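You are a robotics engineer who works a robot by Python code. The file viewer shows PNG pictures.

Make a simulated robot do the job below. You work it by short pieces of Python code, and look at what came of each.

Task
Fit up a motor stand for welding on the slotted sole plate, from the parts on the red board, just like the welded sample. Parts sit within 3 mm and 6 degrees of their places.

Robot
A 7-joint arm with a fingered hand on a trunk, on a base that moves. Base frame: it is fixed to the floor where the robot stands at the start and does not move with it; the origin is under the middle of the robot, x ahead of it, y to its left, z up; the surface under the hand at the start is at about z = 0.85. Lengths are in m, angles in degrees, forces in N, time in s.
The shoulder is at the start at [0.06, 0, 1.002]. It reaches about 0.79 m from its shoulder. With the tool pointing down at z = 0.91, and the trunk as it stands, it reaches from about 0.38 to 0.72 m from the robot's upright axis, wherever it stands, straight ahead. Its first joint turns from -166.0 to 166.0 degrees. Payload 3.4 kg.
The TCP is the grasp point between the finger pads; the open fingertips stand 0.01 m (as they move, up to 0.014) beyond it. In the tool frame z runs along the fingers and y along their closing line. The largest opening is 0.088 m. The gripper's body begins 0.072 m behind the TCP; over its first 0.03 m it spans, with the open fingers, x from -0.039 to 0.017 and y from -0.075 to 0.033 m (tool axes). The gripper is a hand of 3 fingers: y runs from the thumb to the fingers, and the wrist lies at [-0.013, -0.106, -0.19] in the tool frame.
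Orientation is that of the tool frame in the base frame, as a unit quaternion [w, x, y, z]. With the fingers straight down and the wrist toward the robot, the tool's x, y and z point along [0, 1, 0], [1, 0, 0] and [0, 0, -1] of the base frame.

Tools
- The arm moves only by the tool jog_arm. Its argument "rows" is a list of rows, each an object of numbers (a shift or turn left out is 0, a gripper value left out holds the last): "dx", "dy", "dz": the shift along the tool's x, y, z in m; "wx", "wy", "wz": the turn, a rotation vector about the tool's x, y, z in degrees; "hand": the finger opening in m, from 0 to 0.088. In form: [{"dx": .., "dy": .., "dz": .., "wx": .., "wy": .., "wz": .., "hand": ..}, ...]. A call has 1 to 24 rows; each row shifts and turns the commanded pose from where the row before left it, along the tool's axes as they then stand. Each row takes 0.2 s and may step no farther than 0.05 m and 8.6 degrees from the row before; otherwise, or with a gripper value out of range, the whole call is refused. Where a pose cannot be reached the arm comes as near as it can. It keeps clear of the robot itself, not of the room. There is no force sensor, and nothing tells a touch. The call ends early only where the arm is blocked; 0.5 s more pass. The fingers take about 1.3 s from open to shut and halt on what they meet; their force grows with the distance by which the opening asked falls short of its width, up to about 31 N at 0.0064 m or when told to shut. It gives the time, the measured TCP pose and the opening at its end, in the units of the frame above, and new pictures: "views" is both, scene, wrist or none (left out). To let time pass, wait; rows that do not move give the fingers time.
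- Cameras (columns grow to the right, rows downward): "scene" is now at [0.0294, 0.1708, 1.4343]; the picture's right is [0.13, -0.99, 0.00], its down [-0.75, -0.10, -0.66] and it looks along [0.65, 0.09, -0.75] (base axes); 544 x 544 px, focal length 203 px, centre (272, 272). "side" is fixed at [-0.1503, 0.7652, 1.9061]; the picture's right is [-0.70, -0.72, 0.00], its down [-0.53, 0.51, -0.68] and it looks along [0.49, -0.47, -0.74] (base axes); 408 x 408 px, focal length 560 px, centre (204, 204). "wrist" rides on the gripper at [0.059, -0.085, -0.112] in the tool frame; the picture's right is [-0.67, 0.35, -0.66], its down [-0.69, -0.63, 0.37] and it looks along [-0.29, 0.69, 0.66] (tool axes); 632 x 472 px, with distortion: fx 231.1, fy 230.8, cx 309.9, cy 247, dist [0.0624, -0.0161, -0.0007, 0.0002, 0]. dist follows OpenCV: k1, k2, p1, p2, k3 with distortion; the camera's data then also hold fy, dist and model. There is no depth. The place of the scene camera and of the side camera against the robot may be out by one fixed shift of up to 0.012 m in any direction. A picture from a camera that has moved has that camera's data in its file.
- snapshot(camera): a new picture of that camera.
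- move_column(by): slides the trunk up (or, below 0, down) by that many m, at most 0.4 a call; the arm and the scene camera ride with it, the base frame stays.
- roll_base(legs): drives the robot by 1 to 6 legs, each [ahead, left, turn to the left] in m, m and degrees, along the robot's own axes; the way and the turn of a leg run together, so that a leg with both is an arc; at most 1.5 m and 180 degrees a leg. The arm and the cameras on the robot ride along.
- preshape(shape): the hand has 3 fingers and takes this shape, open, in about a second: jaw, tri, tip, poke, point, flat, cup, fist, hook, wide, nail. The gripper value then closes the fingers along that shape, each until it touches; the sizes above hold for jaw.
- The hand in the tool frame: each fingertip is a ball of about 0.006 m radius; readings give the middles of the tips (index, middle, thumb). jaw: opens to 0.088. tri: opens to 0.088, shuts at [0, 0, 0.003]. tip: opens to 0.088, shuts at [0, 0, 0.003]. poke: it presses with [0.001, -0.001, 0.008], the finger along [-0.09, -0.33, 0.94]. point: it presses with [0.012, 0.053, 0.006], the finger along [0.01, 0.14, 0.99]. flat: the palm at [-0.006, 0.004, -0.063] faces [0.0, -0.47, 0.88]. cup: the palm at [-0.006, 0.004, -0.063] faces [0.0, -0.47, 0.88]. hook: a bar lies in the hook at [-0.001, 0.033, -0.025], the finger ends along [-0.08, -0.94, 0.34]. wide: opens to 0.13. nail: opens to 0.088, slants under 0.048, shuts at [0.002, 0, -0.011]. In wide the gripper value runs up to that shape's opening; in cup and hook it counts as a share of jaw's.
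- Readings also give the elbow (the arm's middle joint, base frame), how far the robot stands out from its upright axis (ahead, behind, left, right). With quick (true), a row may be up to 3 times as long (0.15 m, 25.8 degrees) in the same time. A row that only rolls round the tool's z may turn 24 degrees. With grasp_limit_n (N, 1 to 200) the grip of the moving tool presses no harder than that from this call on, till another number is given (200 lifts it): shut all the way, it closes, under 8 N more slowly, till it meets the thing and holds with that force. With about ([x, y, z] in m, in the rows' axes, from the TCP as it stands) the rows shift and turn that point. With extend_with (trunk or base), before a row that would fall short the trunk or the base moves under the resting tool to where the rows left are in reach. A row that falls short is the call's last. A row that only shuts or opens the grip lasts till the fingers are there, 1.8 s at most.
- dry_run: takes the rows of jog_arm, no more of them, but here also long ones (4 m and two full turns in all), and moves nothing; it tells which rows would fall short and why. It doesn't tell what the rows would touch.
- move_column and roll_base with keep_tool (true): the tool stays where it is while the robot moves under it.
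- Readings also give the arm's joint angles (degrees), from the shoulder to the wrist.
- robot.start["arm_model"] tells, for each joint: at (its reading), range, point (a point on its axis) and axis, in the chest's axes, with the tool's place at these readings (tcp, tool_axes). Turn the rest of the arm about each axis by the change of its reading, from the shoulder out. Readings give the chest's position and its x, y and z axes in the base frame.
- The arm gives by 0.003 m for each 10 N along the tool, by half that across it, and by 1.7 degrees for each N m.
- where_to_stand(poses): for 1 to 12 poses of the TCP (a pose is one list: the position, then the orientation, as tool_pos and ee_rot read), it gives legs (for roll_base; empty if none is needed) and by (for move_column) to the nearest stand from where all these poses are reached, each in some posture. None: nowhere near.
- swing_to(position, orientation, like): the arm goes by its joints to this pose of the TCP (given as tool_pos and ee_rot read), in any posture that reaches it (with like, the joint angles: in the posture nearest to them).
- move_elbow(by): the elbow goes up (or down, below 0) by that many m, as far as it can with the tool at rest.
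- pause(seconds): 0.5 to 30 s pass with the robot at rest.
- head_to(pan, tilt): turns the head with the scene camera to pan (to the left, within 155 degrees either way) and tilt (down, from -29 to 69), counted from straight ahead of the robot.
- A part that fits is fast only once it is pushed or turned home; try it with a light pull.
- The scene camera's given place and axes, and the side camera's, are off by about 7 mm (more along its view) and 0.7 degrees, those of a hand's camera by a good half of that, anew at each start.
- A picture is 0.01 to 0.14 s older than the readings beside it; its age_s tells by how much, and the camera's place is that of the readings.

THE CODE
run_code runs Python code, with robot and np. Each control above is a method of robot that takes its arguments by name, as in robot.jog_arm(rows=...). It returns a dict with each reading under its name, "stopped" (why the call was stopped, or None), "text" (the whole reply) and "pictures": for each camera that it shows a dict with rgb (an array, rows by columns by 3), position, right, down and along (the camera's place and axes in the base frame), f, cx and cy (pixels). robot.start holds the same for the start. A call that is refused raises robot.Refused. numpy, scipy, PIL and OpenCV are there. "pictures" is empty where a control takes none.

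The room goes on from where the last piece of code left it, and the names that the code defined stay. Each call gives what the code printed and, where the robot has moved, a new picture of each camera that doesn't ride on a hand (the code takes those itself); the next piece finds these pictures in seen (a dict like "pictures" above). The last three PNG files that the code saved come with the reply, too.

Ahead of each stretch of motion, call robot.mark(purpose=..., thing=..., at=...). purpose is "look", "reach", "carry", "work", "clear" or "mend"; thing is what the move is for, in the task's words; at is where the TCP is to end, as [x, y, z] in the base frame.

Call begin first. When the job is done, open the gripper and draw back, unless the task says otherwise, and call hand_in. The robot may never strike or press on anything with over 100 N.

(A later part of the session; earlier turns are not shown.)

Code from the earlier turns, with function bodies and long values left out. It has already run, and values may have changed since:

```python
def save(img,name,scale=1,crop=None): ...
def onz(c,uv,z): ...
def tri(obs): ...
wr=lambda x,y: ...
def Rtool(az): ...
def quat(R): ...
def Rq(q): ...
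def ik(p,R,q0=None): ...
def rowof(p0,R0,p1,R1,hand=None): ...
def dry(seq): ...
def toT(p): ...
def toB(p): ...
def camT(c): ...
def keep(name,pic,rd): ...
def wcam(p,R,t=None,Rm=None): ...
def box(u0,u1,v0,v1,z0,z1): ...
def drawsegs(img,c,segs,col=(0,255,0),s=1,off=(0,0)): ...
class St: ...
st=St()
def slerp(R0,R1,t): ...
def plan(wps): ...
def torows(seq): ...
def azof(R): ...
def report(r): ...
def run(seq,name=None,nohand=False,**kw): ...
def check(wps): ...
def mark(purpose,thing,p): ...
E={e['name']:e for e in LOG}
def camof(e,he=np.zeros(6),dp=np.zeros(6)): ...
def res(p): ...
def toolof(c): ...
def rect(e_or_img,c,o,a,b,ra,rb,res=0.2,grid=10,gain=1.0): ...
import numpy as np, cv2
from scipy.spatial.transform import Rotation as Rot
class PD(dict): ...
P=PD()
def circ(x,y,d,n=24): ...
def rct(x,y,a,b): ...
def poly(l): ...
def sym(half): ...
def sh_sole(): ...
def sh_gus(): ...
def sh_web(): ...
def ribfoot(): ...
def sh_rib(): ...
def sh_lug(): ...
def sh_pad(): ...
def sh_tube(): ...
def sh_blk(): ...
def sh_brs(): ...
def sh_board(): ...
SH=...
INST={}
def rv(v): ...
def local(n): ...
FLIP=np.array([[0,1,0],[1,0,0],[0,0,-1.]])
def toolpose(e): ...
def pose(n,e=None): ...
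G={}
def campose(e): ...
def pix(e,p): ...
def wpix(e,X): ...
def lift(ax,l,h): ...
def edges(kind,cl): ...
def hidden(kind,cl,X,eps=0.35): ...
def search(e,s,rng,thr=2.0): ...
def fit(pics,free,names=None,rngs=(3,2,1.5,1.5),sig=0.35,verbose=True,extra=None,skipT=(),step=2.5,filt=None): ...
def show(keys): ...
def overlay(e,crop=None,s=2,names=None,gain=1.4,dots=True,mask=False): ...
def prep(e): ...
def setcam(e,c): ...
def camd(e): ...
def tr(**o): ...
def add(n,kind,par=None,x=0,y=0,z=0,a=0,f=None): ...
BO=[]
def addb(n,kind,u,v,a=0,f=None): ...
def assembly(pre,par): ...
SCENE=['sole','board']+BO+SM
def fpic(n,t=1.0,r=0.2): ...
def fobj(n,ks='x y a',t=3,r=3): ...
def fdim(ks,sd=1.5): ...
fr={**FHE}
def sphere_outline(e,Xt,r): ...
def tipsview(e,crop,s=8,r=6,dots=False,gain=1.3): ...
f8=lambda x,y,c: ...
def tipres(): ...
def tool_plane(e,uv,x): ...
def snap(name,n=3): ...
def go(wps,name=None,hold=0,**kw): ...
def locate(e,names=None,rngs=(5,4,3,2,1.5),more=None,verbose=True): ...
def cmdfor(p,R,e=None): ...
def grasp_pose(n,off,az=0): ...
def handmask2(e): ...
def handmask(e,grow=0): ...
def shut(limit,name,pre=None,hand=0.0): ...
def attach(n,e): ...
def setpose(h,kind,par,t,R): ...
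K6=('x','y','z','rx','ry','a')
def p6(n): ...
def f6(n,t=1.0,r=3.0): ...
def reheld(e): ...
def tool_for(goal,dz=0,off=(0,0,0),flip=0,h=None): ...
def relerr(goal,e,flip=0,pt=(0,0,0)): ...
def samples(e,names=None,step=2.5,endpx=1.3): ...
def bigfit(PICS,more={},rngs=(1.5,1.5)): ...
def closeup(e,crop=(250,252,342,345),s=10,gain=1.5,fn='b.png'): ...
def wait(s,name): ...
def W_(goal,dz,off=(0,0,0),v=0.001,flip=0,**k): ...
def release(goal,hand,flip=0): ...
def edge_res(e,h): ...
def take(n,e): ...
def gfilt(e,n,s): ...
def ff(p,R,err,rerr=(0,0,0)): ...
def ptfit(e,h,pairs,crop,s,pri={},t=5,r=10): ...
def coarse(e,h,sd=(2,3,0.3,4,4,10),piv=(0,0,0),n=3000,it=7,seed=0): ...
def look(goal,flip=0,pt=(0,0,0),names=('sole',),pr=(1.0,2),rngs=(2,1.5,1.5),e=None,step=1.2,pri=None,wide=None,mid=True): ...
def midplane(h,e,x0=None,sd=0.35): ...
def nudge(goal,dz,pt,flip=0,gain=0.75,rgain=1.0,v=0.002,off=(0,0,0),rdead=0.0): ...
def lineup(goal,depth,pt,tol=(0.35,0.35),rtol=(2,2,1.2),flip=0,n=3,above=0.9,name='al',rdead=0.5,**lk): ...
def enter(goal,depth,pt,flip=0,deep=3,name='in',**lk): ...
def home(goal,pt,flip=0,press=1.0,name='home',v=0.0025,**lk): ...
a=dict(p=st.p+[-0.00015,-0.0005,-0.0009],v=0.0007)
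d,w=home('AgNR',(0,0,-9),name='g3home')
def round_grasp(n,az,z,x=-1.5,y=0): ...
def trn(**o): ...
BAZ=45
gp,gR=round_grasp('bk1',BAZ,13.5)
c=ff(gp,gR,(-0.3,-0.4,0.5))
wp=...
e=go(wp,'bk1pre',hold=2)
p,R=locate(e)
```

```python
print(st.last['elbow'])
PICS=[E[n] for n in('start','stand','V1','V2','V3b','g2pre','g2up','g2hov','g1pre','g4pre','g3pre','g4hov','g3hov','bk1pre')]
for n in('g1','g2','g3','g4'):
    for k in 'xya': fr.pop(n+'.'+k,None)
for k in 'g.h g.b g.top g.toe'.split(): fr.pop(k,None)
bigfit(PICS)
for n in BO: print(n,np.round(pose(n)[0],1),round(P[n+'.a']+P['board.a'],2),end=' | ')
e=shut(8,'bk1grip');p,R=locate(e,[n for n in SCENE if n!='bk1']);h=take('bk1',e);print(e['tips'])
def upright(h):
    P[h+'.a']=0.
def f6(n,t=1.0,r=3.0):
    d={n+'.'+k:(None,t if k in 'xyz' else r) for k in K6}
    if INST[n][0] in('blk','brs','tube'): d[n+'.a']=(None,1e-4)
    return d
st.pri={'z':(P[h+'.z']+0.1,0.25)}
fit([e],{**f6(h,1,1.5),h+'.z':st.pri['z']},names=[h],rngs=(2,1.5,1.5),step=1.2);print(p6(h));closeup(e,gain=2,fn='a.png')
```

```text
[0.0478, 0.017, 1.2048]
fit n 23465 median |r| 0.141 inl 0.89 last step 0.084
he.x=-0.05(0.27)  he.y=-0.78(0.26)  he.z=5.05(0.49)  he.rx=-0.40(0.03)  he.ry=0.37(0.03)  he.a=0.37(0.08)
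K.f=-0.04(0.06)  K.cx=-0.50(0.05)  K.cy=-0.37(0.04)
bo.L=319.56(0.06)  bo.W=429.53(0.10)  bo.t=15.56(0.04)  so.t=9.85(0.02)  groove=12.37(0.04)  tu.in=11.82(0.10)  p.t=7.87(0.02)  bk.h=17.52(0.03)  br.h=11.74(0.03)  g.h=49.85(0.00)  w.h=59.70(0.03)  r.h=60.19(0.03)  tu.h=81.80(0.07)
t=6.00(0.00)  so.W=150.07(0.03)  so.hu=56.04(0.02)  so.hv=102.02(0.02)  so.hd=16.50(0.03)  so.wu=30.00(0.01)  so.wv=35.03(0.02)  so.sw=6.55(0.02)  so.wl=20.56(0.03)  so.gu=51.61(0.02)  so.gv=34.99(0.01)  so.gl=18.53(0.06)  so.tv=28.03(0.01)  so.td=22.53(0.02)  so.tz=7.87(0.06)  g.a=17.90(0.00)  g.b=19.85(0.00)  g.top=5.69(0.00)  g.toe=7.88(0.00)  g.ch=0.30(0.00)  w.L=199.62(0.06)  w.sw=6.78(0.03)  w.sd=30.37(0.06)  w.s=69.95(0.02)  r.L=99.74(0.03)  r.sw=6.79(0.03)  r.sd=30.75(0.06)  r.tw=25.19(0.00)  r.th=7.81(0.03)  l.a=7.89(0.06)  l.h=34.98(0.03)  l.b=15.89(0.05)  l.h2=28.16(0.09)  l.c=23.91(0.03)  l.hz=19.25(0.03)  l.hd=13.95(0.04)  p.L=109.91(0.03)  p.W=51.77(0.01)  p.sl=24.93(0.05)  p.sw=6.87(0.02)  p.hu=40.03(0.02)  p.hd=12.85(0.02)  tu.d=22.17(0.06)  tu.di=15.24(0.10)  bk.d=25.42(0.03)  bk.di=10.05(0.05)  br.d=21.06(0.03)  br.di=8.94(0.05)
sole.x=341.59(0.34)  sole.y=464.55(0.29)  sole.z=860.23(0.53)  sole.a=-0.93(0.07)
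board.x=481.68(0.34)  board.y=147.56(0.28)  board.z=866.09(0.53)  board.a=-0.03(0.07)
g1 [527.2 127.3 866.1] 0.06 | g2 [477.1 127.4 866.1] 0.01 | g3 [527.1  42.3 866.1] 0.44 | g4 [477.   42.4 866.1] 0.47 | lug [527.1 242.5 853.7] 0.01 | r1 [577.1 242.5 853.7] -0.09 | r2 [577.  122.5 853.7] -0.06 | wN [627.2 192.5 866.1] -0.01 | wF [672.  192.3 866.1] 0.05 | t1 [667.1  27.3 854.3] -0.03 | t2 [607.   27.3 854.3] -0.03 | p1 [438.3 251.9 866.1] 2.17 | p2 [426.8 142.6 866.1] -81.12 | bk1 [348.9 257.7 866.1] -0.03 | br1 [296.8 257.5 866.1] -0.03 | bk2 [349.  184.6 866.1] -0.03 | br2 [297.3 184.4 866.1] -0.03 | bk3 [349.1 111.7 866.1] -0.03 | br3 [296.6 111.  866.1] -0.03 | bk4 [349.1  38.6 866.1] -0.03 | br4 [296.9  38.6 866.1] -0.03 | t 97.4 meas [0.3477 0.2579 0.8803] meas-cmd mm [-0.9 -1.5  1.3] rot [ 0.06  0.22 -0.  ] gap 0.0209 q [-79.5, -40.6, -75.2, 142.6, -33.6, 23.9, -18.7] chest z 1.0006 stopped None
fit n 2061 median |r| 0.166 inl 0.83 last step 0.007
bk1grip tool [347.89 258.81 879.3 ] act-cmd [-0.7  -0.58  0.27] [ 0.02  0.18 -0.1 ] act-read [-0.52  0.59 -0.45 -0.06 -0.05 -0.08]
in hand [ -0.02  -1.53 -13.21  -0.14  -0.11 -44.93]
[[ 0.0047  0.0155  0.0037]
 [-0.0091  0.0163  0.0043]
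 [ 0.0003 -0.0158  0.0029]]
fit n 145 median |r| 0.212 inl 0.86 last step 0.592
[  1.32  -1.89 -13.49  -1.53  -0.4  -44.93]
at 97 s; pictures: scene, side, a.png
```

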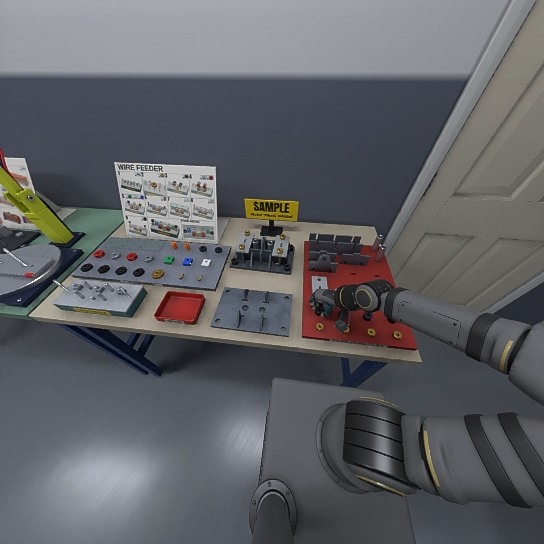

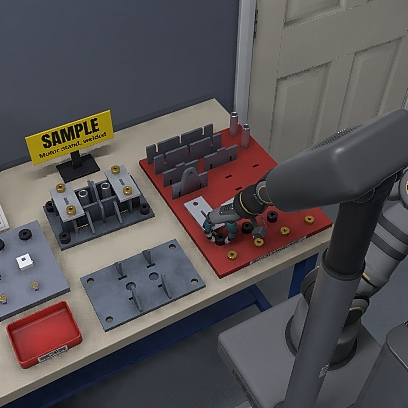

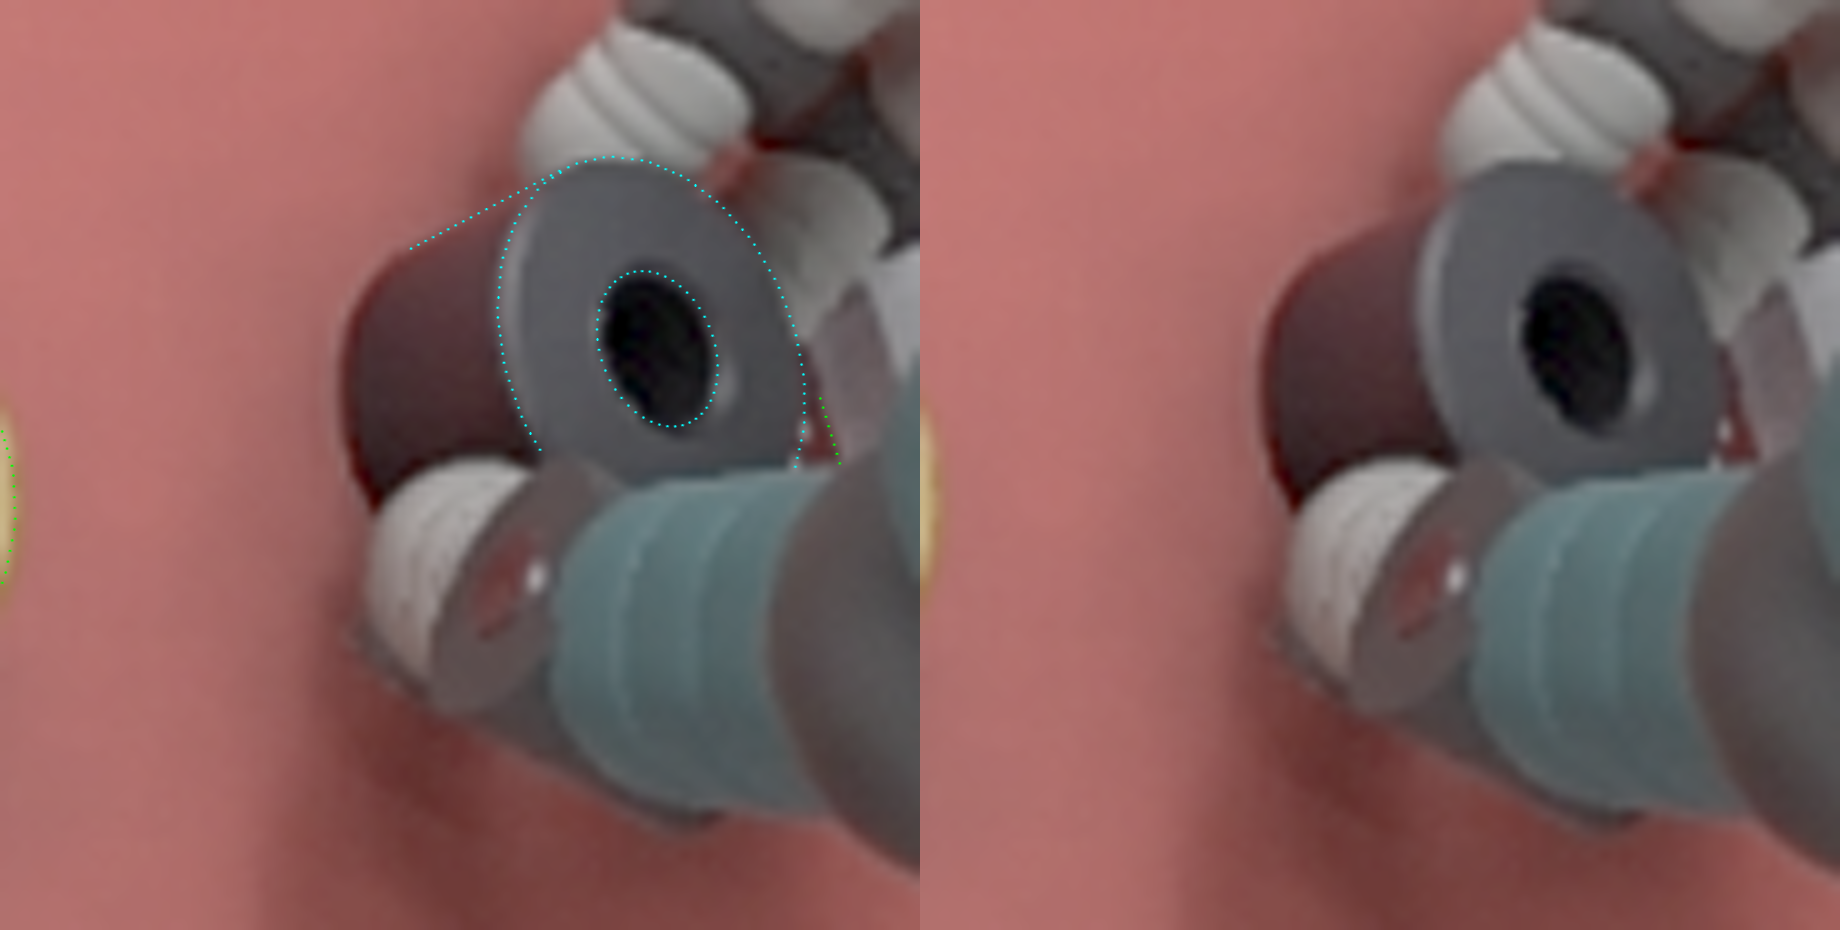

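```python
def fit_held(e,h,pri={},t=1.5,r=3,rngs=(2,1.5,1.5,1.5),alone=True,**k):
    sc=e['scene']
    if alone: e['scene']=[h]
    f=f6(h,t,r)
    for kk,v in pri.items(): f[h+'.'+kk]=v
    try: fit([e],f,names=[h],rngs=rngs,step=1.2,**k)
    finally: e['scene']=sc
    print(h,p6(h),np.round([G['sd'][h+'.'+k] for k in K6],2))
nos=lambda e,n,s:s['L'][:,2]>-0.01
ep=E['bk1pre'];hp=attach('bk1',ep);print('true',p6(hp));fit_held(ep,hp,filt=nos)
fit_held(e,h,filt=nos)
sc=e['scene'];e['scene']=[h];closeup(e,gain=2,fn='a.png');e['scene']=sc
```

```text
true [  0.1   -1.2  -13.22  -0.15  -0.12 -44.94]
fit n 175 median |r| 0.180 inl 0.86 last step 0.028
bk1@bk1pre [  1.19  -1.83 -13.83  -1.48  -2.32 -44.94] [0.21 0.12 0.24 0.24 0.26 0.  ]
fit n 141 median |r| 0.142 inl 0.87 last step 0.030
bk1@bk1grip [  2.43  -2.38 -14.64  -1.4   -0.89 -44.93] [0.28 0.14 0.28 0.24 0.34 0.  ]
at 97 s; pictures: a.png
```

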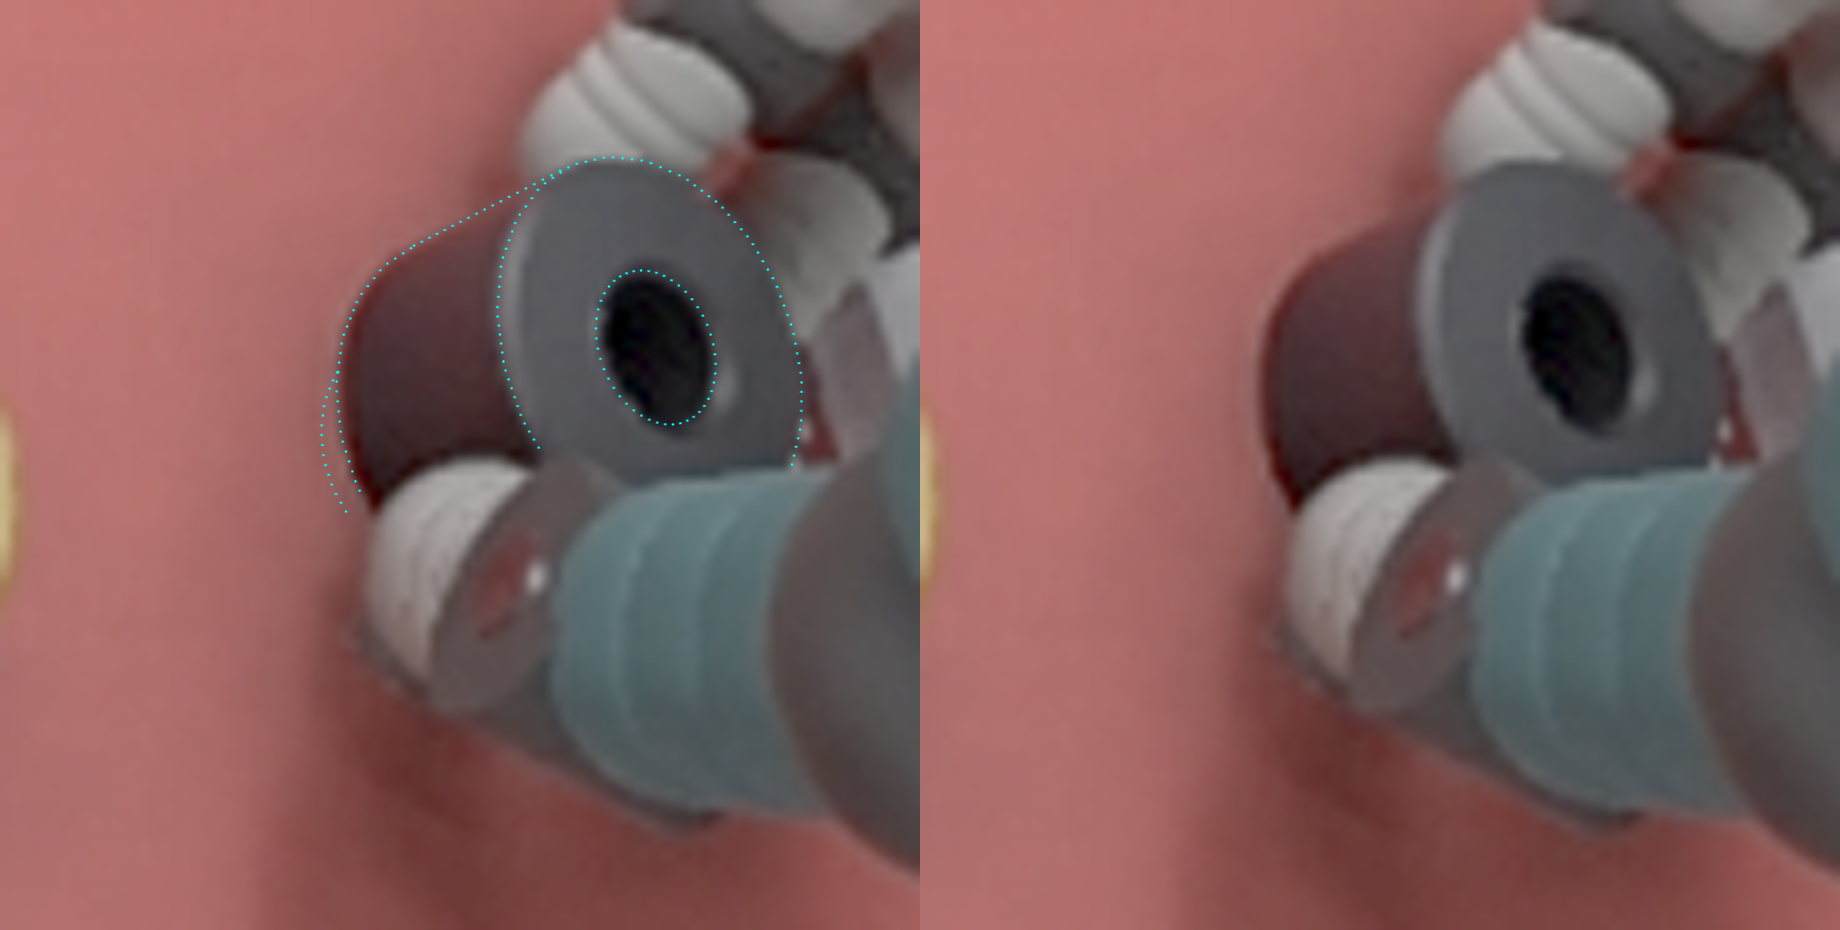

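```python
def sh_boss(k):
    return [('z',P[k+'.z0'],P[k+'.h'],[circ(0,0,P[k+'.d'],36),circ(0,0,P[k+'.di'])]),('z',-P[k+'.sh'],P[k+'.z0'],[circ(0,0,P[k+'.sd'])])]
SH['blk']=lambda:sh_boss('bk');SH['brs']=lambda:sh_boss('br')
P['bk.z0']=0.6;P['br.z0']=0.6
pics=[E[n] for n in('stand','start','g3hov','g4hov','bk1pre','V2','V3b')]
f={**fdim('bk.d bk.h bk.z0 bk.di br.d br.h br.z0 br.di',0.7)}
for n in BO:
    if n[:2] in('bk','br'): f.update(fobj(n,'x y',0.5))
nm=[n for n in INST if INST[n][0] in('blk','brs') and INST[n][1]!='hand' and n[0]!='A']
fit(pics,f,names=nm,rngs=(1.5,1.5,1.5),step=1.5,filt=lambda e,n,s:(s['L'][:,2]>0.1)*(3. if e['name']=='bk1pre' else 1.));show(list(f)[:8])
for n in BO:
    if n[:2] in('bk','br'): print(n,np.round(pose(n)[0],2),end=' | ')
nos=lambda e,n,s:s['L'][:,2]>0.1
hp=attach('bk1',ep);print('\ntrue',p6(hp));fit_held(ep,hp,filt=nos)
hp=attach('bk1',ep);fit_held(ep,hp,filt=nos,pri={'z':(None,0.2)})
h=attach('bk1',e);print('true',p6(h));fit_held(e,h,filt=nos);h=attach('bk1',e);fit_held(e,h,filt=nos,pri={'z':(None,0.2)})
save(np.hstack([overlay(ep,(270,255,345,325),12,gain=2),overlay(ep,(190,270,265,340),12,gain=1.2)]),'a.png')
```

```text
fit n 3563 median |r| 0.238 inl 0.80 last step 0.064
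bk.d=25.76(0.02)  bk.h=17.38(0.02)  bk.z0=0.86(0.03)  bk.di=9.94(0.04)  br.d=21.55(0.02)  br.h=11.33(0.02)  br.z0=0.53(0.03)  br.di=8.45(0.03)
bk1 [348.88 257.62 866.09] | br1 [296.66 257.56 866.09] | bk2 [348.83 184.6  866.09] | br2 [297.39 183.92 866.09] | bk3 [349.14 111.57 866.09] | br3 [296.57 110.88 866.09] | bk4 [349.14  38.51 866.09] | br4 [297.08  38.74 866.09] | 
true [  0.01  -1.26 -13.22  -0.15  -0.12 -44.94]
fit n 173 median |r| 0.112 inl 0.90 last step 0.028
bk1@bk1pre [ -0.04  -1.35 -13.08  -0.84  -0.34 -44.94] [0.19 0.12 0.22 0.24 0.27 0.  ]
fit n 172 median |r| 0.105 inl 0.90 last step 0.011
bk1@bk1pre [  0.04  -1.4  -13.19  -0.81  -0.34 -44.94] [0.14 0.09 0.15 0.24 0.27 0.  ]
true [ -0.11  -1.58 -13.21  -0.14  -0.11 -44.93]
fit n 141 median |r| 0.129 inl 0.87 last step 0.097
bk1@bk1grip [  0.35  -1.51 -12.81  -0.92   0.91 -44.93] [0.3  0.15 0.29 0.25 0.35 0.  ]
fit n 140 median |r| 0.121 inl 0.89 last step 0.019
bk1@bk1grip [  0.69  -1.63 -13.17  -0.8    0.8  -44.93] [0.18 0.1  0.17 0.25 0.34 0.  ]
at 97 s; pictures: a.png
```

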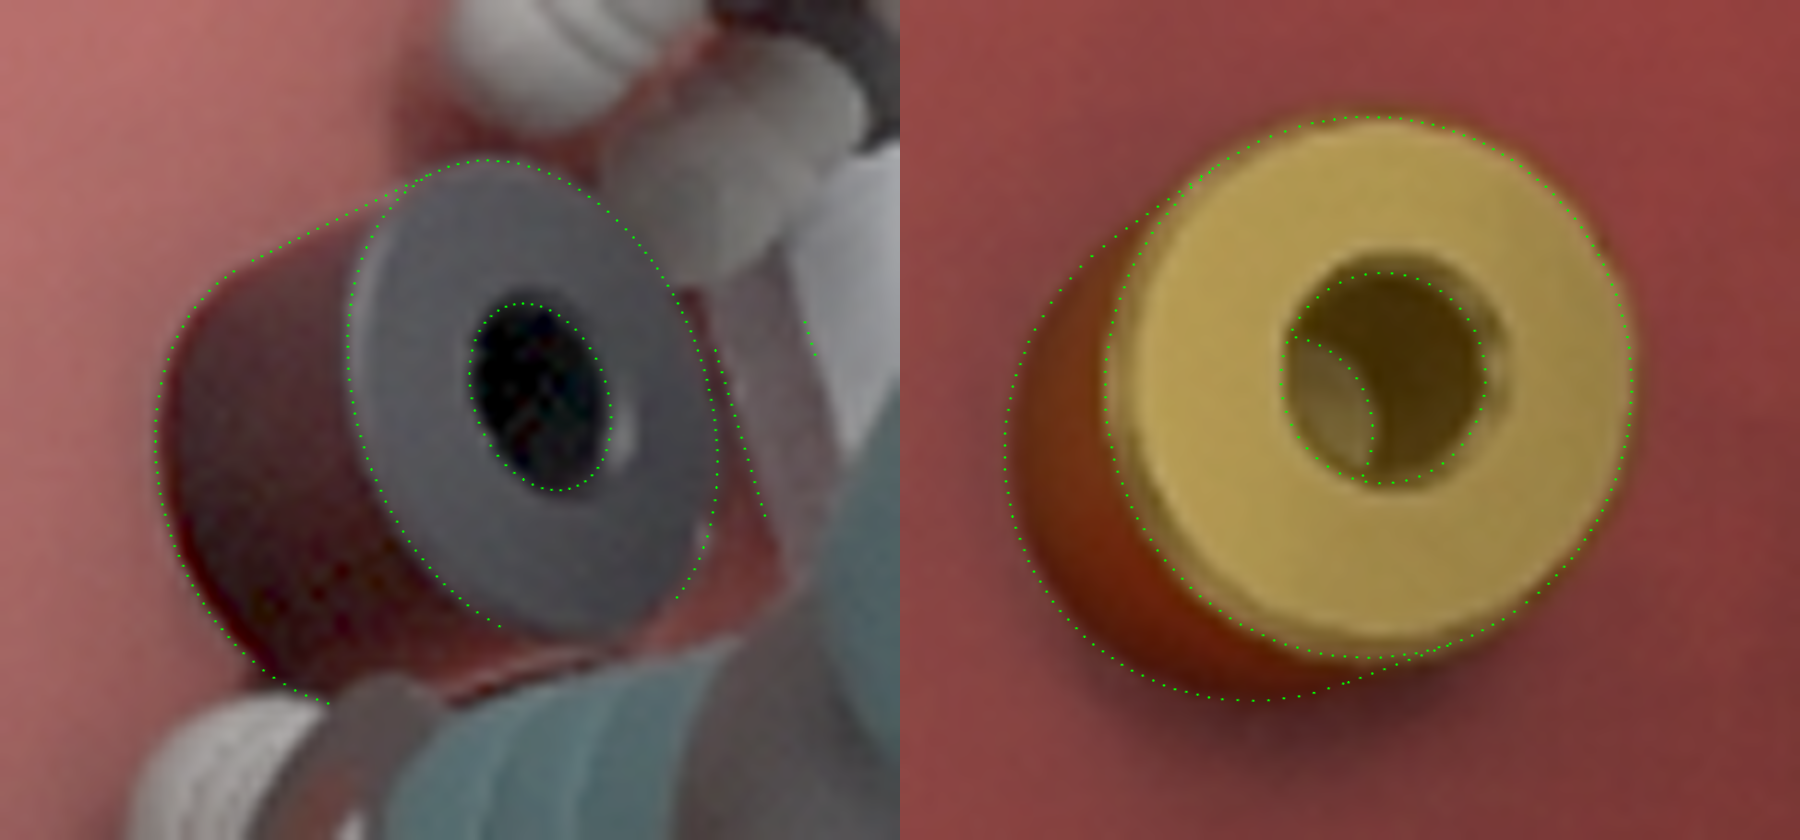

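```python
ROUND=('blk','brs','tube')
def autoflip(goal,Rh):
    M=pose(goal)[1].T@Rh;return np.degrees(np.arctan2(M[1,0]-M[0,1],M[0,0]+M[1,1]))
def tool_for(goal,dz=0,off=(0,0,0),flip=0,h=None,az=None):
    h=h or st.held;t,R=pose(goal);tl,Rl=local(h)
    if INST[h][0] in ROUND: flip=autoflip(goal,(st.R if az is None else Rtool(az))@FLIP.T@Rl)
    R=R@rv([0,0,flip]);Rp=R@Rl.T
    return t+pose('sole')[1]@np.array(off,float)+[0,0,dz]-Rp@tl,Rp@FLIP
def relerr(goal,e,flip=0,pt=(0,0,0)):
    t,R=pose(goal);th,Rh=pose(st.held,e);Rs=pose('sole')[1];pt=np.array(pt,float)
    if INST[st.held][0] in ROUND: flip=autoflip(goal,Rh)
    R=R@rv([0,0,flip])
    return Rs.T@(th+Rh@pt-t-R@pt),Rs.T@np.degrees(Rot.from_matrix(Rh@R.T).as_rotvec())
def gfilt(e,n,s):
    k=INST[n][0]
    if k=='gus': return ~np.isin(s['I'],(13,8,24,25,32))
    if k in('blk','brs'): return s['L'][:,2]>0.1
    return np.ones(len(s['I']))
st.held=h;st.pri={'z':(-13.0,0.25)}
c=ff(*tool_for('AbkFL',9+4,az=BAZ),(-0.3,0.6,0.7))
wp=[dict(p=st.p+[0,0,0.012],v=0.006),dict(p=[st.p[0],st.p[1]+0.005,0.945],v=0.025,r=0.03),dict(p=[c['p'][0],c['p'][1],0.945],R=c['R'],r=0.025),dict(**c,v=0.015)]
check(wp);mark('carry','black boss',tool_for('AbkFL',az=BAZ)[0]/1000)
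e=go(wp,'bk1hov',hold=5);BW=dict(wide=(1.5,1.5,0.5,4,4,0.01));look('AbkFL',pt=(0,0,-9),rngs=(2,1.5,1.5,1.5),**BW);print(e['tips']);closeup(e,gain=2);save(overlay(e,s=2),'a.png')
```

```text
15 rows: every row is in reach
t 102.8 meas [0.3973 0.5646 0.8843] meas-cmd mm [-0.6 -0.9 -1.4] rot [-0.13  0.21 -0.16] gap 0.0206 q [-70.0, 26.1, -30.5, 102.9, 40.3, 20.0, -32.4] chest z 1.0023 stopped None
bk1hov tool [396.97 565.09 883.92] act-cmd [-0.96 -0.37 -1.79] [-0.28 -0.04 -0.15] med 0.10
coarse [  0.65  -1.29 -13.38   2.54   0.29 -44.91] score 0.65
fit n 137 median |r| 0.174 inl 0.91 last step 0.010
in hand [  0.41  -1.67 -12.99   1.23   0.06 -44.91] sd [0.22 0.13 0.2  0.28 0.35 0.  ]  | off [-0.94 -1.02 10.69] rot [1.67 0.9  0.  ]
[[ 0.0054  0.0151  0.0034]
 [-0.0095  0.0157  0.003 ]
 [ 0.0003 -0.0158  0.0029]]
at 103 s; pictures: scene, side, b.png, a.png
```

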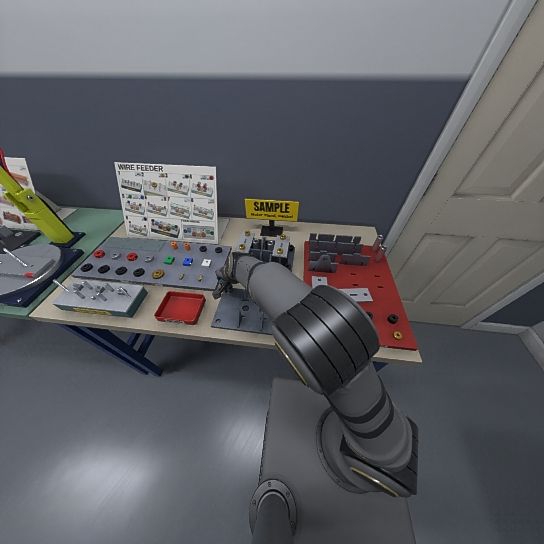

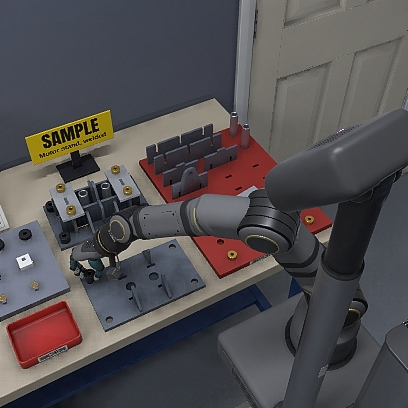

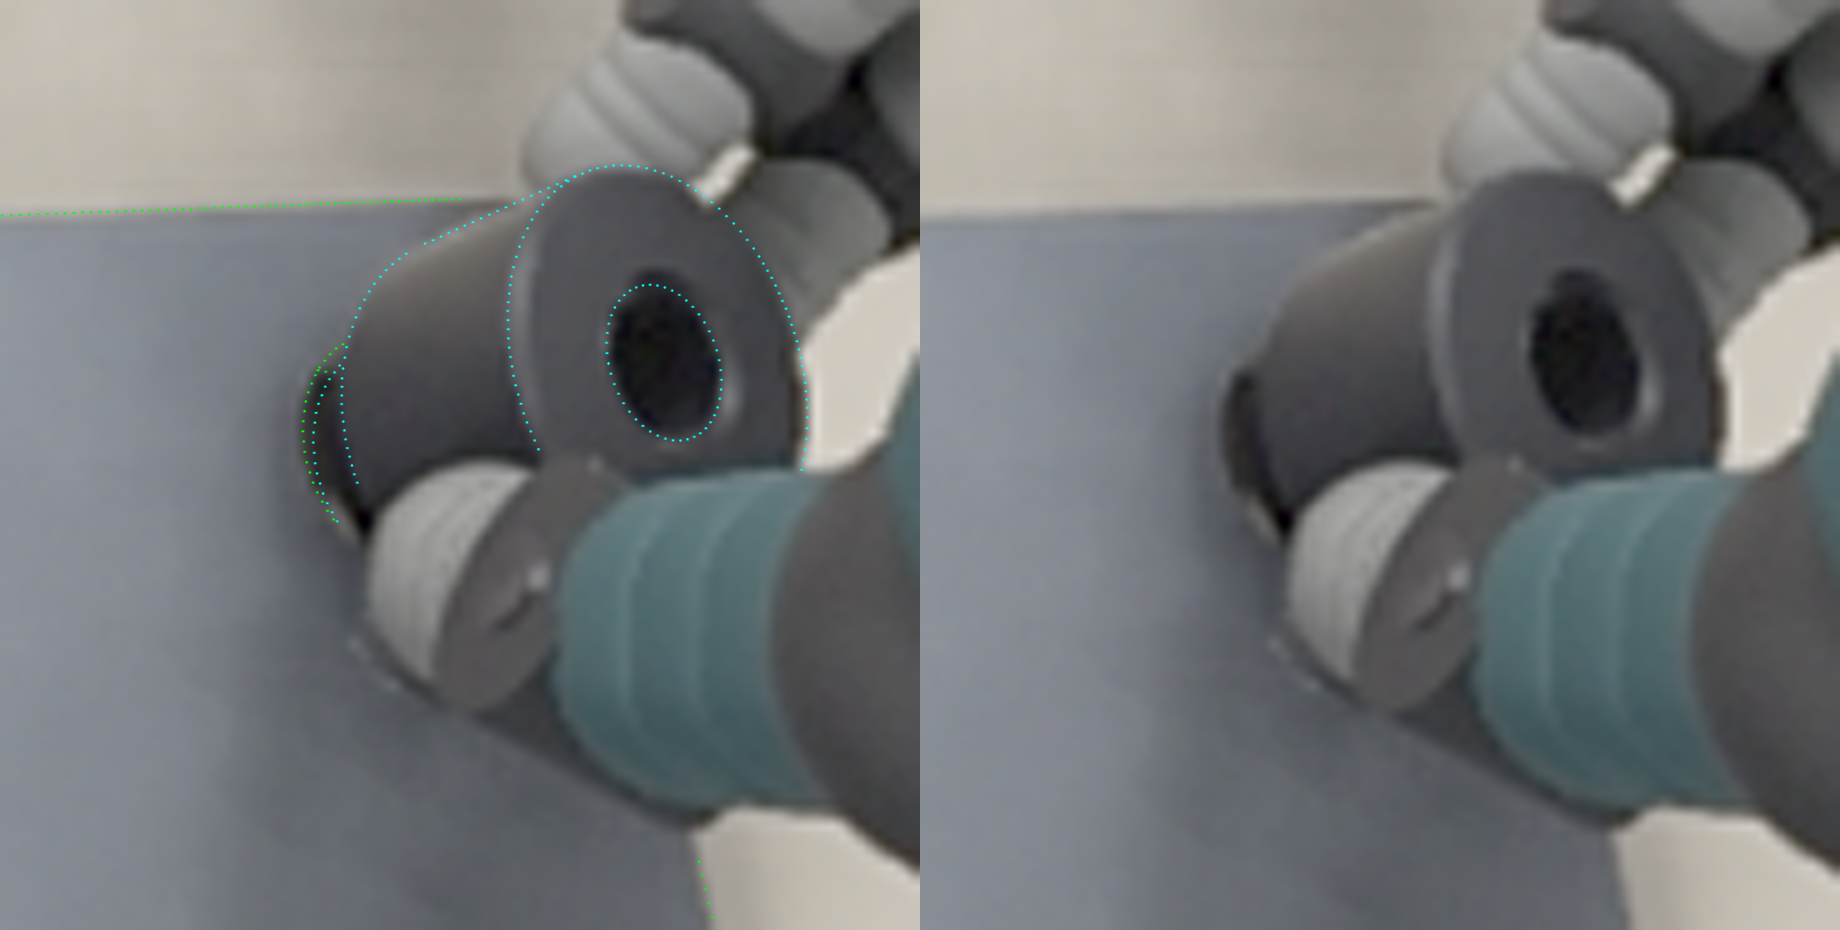

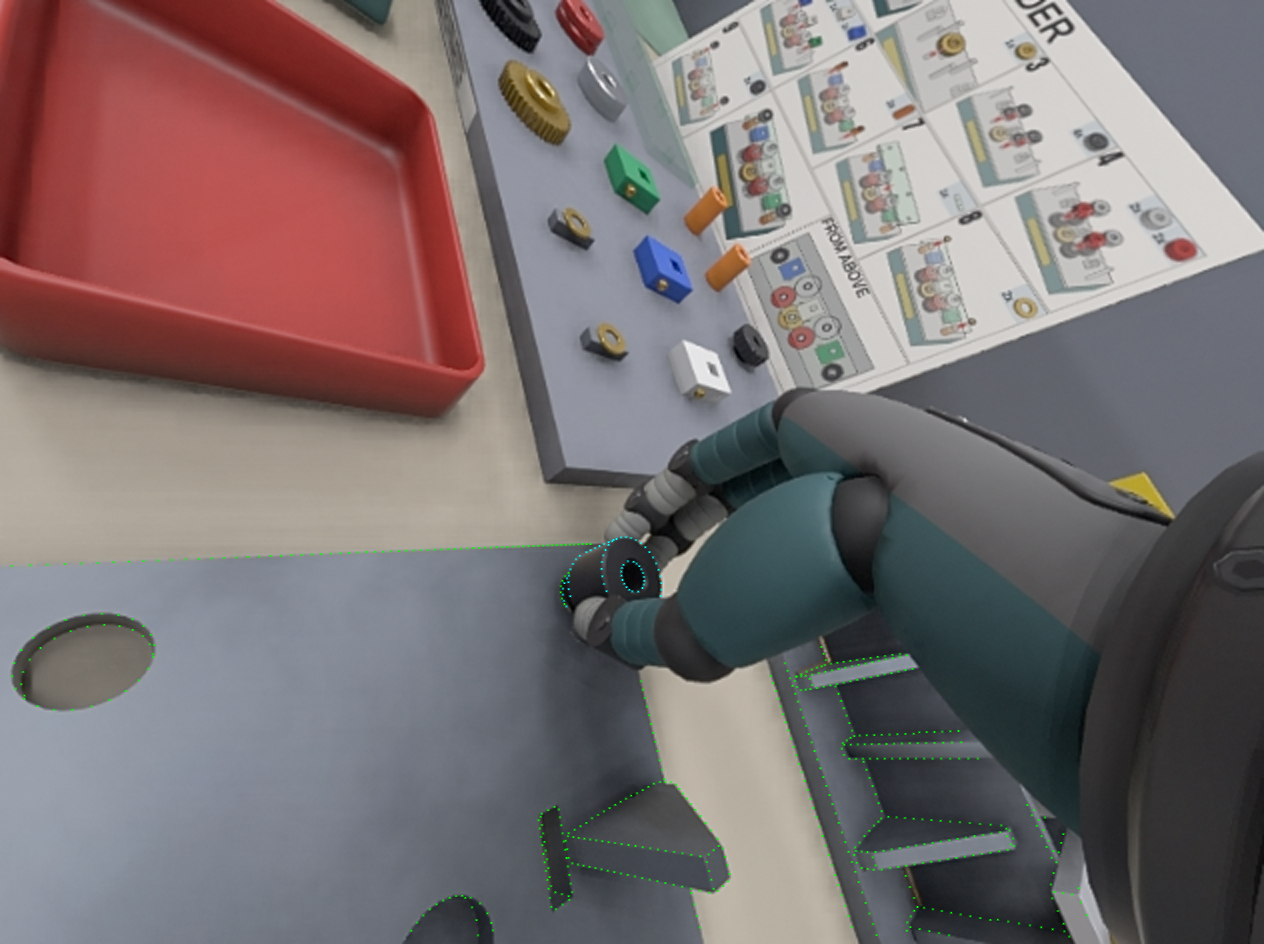

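```python
def fixed(): return [n for n in SCENE if n=='sole' or n=='smp' or n[0] in 'AS']
BW=dict(wide=(1,1,0.4,3,3,0.01),names=fixed())
d,w=look('AbkFL',pt=(0,0,-9),**BW)
def seat(goal,depth,pt,thing,nm,tol=(0.45,0.45),deep=3.5,rdead=1.5,above=0.9,rtol=(2.5,2.5,1.2),press=1.0,flip=0,n=3,**lk):
    lineup(goal,depth,pt,tol=tol,rtol=rtol,name=nm+'al',above=above,rdead=rdead,flip=flip,n=n,**lk)
    d,w=relerr(goal,st.e,flip,pt)
    if np.abs(d[:2]).max()>0.9: print('NOT LINED UP');return False
    mark('work',thing,tool_for(goal,flip=flip)[0]/1000)
    d,w=enter(goal,depth,pt,flip,name=nm+'in',deep=deep,**lk)
    if d[2]>depth-1.5: print('NOT ENTERED');return False
    lk=dict(lk);lk.pop('wide',None)
    d,w=home(goal,pt,flip,press=press,name=nm+'home',**lk);print('SEATED' if d[2]<1.2 else 'NOT HOME');return d[2]<1.2
ok=seat('AbkFL',9,(0,0,-9),'black boss','bk1',**BW);closeup(st.e,gain=2)
```

```text
bk1hov tool [397.11 564.98 883.93] act-cmd [-0.82 -0.48 -1.78] [-0.15  0.14 -0.15] med 0.16
coarse [  0.37  -1.19 -13.16   2.57   0.35 -44.91] score 0.66
fit n 137 median |r| 0.172 inl 0.91 last step 0.066
in hand [  0.4   -1.68 -12.98   1.21   0.08 -44.91] sd [0.22 0.13 0.2  0.28 0.36 0.  ]  | off [-0.87 -1.09 10.7 ] rot [ 1.78  1.08 -0.  ]
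t 103.9 meas [0.3988 0.5663 0.8846] meas-cmd mm [ 0.2 -0.6 -0.3] rot [ 0.03 -0.1  -0.  ] gap 0.0206 q [-72.5, 27.4, -33.0, 101.4, 37.7, 21.4, -29.3] chest z 1.0023 stopped None
bk1al tool [397.66 566.36 884.16] act-cmd [-0.95 -0.59 -0.72] [ 0.06 -0.11 -0.14] med 0.14
coarse [ -1.14  -1.91 -13.04   0.98   3.57 -44.95] score 0.59
fit n 135 median |r| 0.168 inl 0.83 last step 0.318
in hand [  0.06  -1.89 -12.89   0.51   0.85 -44.95] sd [0.22 0.13 0.2  0.29 0.37 0.  ]  | off [-0.34 -0.85 11.06] rot [-0.83  0.86  0.  ]
t 105.0 meas [0.3993 0.5662 0.8825] meas-cmd mm [ 0.4 -1.4 -1.2] rot [ 0.03 -0.1  -0.  ] gap 0.0206 q [-71.9, 27.9, -32.5, 101.0, 38.1, 21.3, -29.6] chest z 1.0024 stopped None
bk1al_2 tool [399.14 567.43 882.04] act-cmd [ 0.26 -0.15 -1.68] [ 0.07 -0.08 -0.17] med 0.16
coarse [ -0.21  -2.02 -13.16   0.46   2.28 -44.95] score 0.64
fit n 134 median |r| 0.176 inl 0.81 last step 0.008
in hand [ -0.11  -2.06 -12.91   0.16   1.44 -44.95] sd [0.23 0.13 0.2  0.3  0.38 0.  ]  | off [ 1.09 -0.1   8.92] rot [-1.48  1.05 -0.  ]
t 106.1 meas [0.399  0.5662 0.8829] meas-cmd mm [ 0.9 -1.5 -1.8] rot [ 0.03 -0.1  -0.  ] gap 0.0206 q [-72.3, 27.7, -32.8, 101.2, 37.8, 21.4, -29.2] chest z 1.0023 stopped None
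bk1al_3 tool [397.87 567.4  883.23] act-cmd [-0.18 -0.27 -1.47] [ 0.09 -0.12 -0.15] med 0.15
coarse [ -0.33  -2.15 -13.14   0.5    1.71 -44.95] score 0.63
fit n 133 median |r| 0.183 inl 0.80 last step 0.015
in hand [ -0.04  -2.13 -12.95   0.04   1.16 -44.95] sd [0.23 0.14 0.2  0.3  0.38 0.  ]  | off [-0.02 -0.11 10.07] rot [-1.35  0.74  0.  ]
t 107.6 meas [0.3974 0.5682 0.8811] meas-cmd mm [-0.7  0.4  0.9] rot [ 0.14 -0.13 -0.  ] gap 0.0206 q [-72.2, 27.9, -32.5, 101.3, 37.9, 21.0, -29.3] chest z 1.0024 stopped None
bk1in tool [397.16 568.33 881.31] act-cmd [-0.91  0.57  1.08] [ 0.12 -0.14 -0.16] med 0.16
coarse [ -1.62  -1.31 -12.37   2.53   3.47 -44.93] score 0.54
fit n 131 median |r| 0.226 inl 0.82 last step 0.041
in hand [  0.23  -2.25 -12.82   1.03   1.39 -44.93] sd [0.23 0.14 0.2  0.3  0.4  0.  ]  | off [-0.6   1.    8.28] rot [-0.8   1.58  0.  ]
NOT ENTERED
at 108 s; pictures: scene, side, b.png
```

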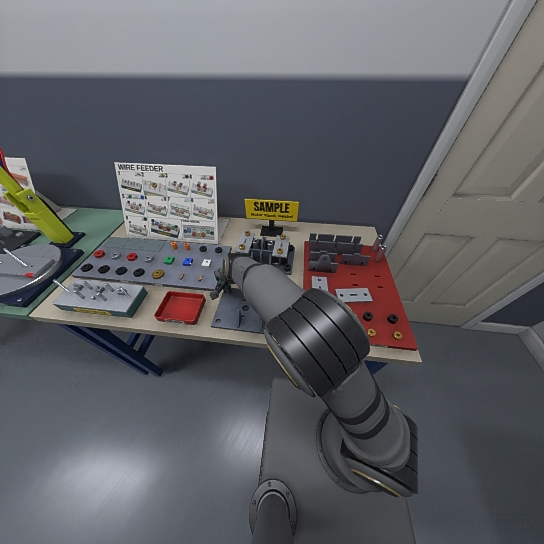

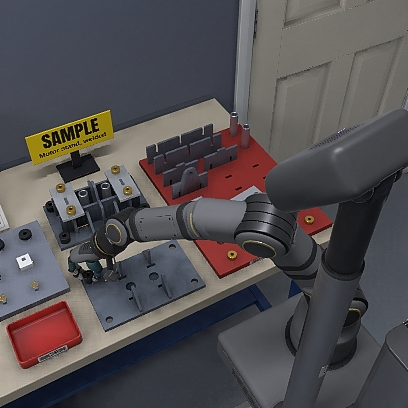

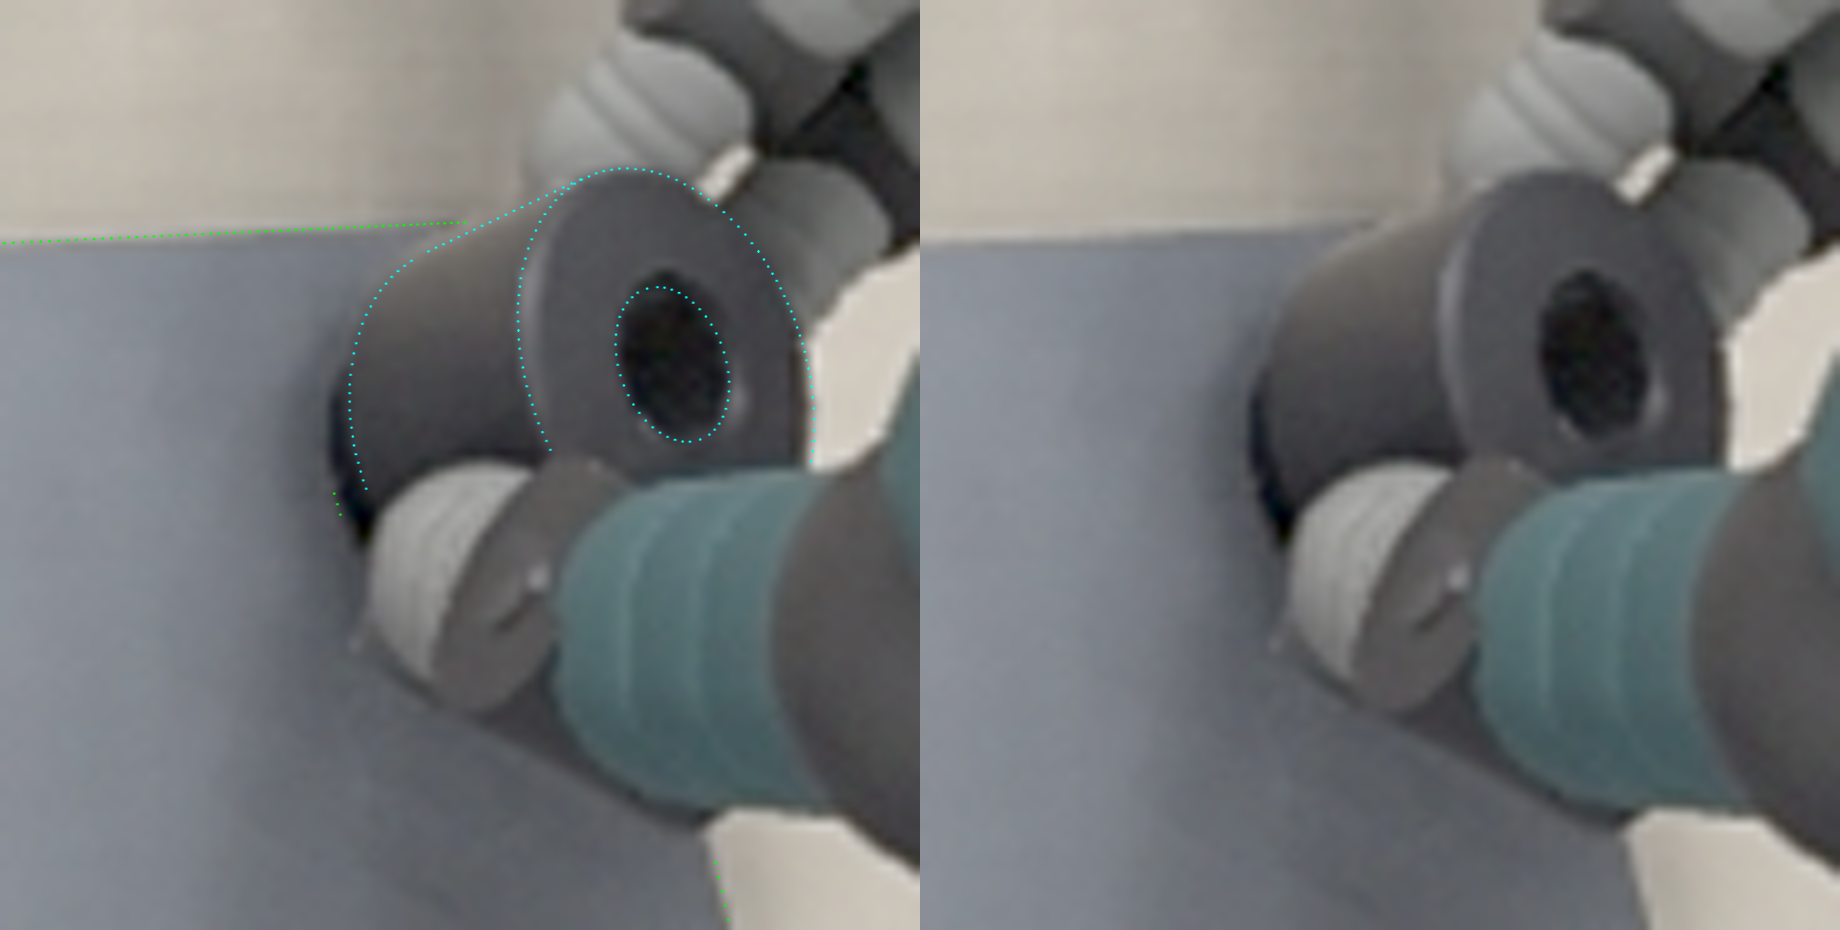

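```python
def slide(goal,depth,pt,flip=0,gain=1.1,ease=1.2,deep=2.5,name='slide',**lk):
    d,w=relerr(goal,st.e,flip,pt);Rs=pose('sole')[1];lat=Rs@np.array([-d[0],-d[1],0])*gain/1000
    p1=st.p+lat*0.4+[0,0,ease/1000];p2=st.p+lat+[0,0,ease/1000]
    run([(p1,st.R,st.hand),(p1*.5+p2*.5,st.R,st.hand),(p2,st.R,st.hand),(p2,st.R,st.hand)]+[(p2-[0,0,z/1000],st.R,st.hand) for z in (deep/3,deep*2/3,deep,deep,deep)],name)
    return look(goal,flip,pt,**lk)
d,w=slide('AbkFL',9,(0,0,-9),name='bk1sl',**BW)
if d[2]<7.3: d,w=home('AbkFL',(0,0,-9),name='bk1home',names=fixed())
closeup(st.e,gain=2)
```

```text
t 109.5 meas [0.3978 0.5661 0.8798] meas-cmd mm [-0.9 -0.6  0.9] rot [ 0.03 -0.1  -0.  ] gap 0.0206 q [-71.6, 27.7, -32.0, 101.6, 38.2, 20.8, -29.9] chest z 1.0023 stopped None
bk1sl tool [398.08 566.09 879.86] act-cmd [-0.63 -0.55  0.93] [ 0.1  -0.08 -0.17] med 0.16
coarse [ -1.49  -1.82 -12.65   0.78   3.18 -44.95] score 0.63
fit n 139 median |r| 0.197 inl 0.79 last step 0.360
in hand [  0.24  -1.79 -13.01   1.34   0.66 -44.95] sd [0.22 0.13 0.2  0.3  0.37 0.  ]  | off [ 0.06 -0.79  6.63] rot [-0.07  1.35 -0.  ]
t 110.8 meas [0.3982 0.5659 0.873 ] meas-cmd mm [-0.5 -1.1  1.7] rot [ 0.03 -0.1  -0.  ] gap 0.0206 q [-70.5, 28.4, -30.7, 101.8, 39.1, 19.7, -30.9] chest z 1.0024 stopped None
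bk1home tool [398.12 566.71 872.81] act-cmd [-0.57 -0.33  1.51] [ 0.04 -0.14 -0.13] med 0.14
fit n 137 median |r| 0.108 inl 0.91 last step 0.021
in hand [  0.52  -1.87 -12.91   0.3   -0.32 -44.95] sd [0.2  0.11 0.18 0.28 0.36 0.  ]  | off [ 0.58 -0.05 -0.31] rot [-0.16 -0.12 -0.  ]
at 111 s; pictures: scene, side, b.png
```

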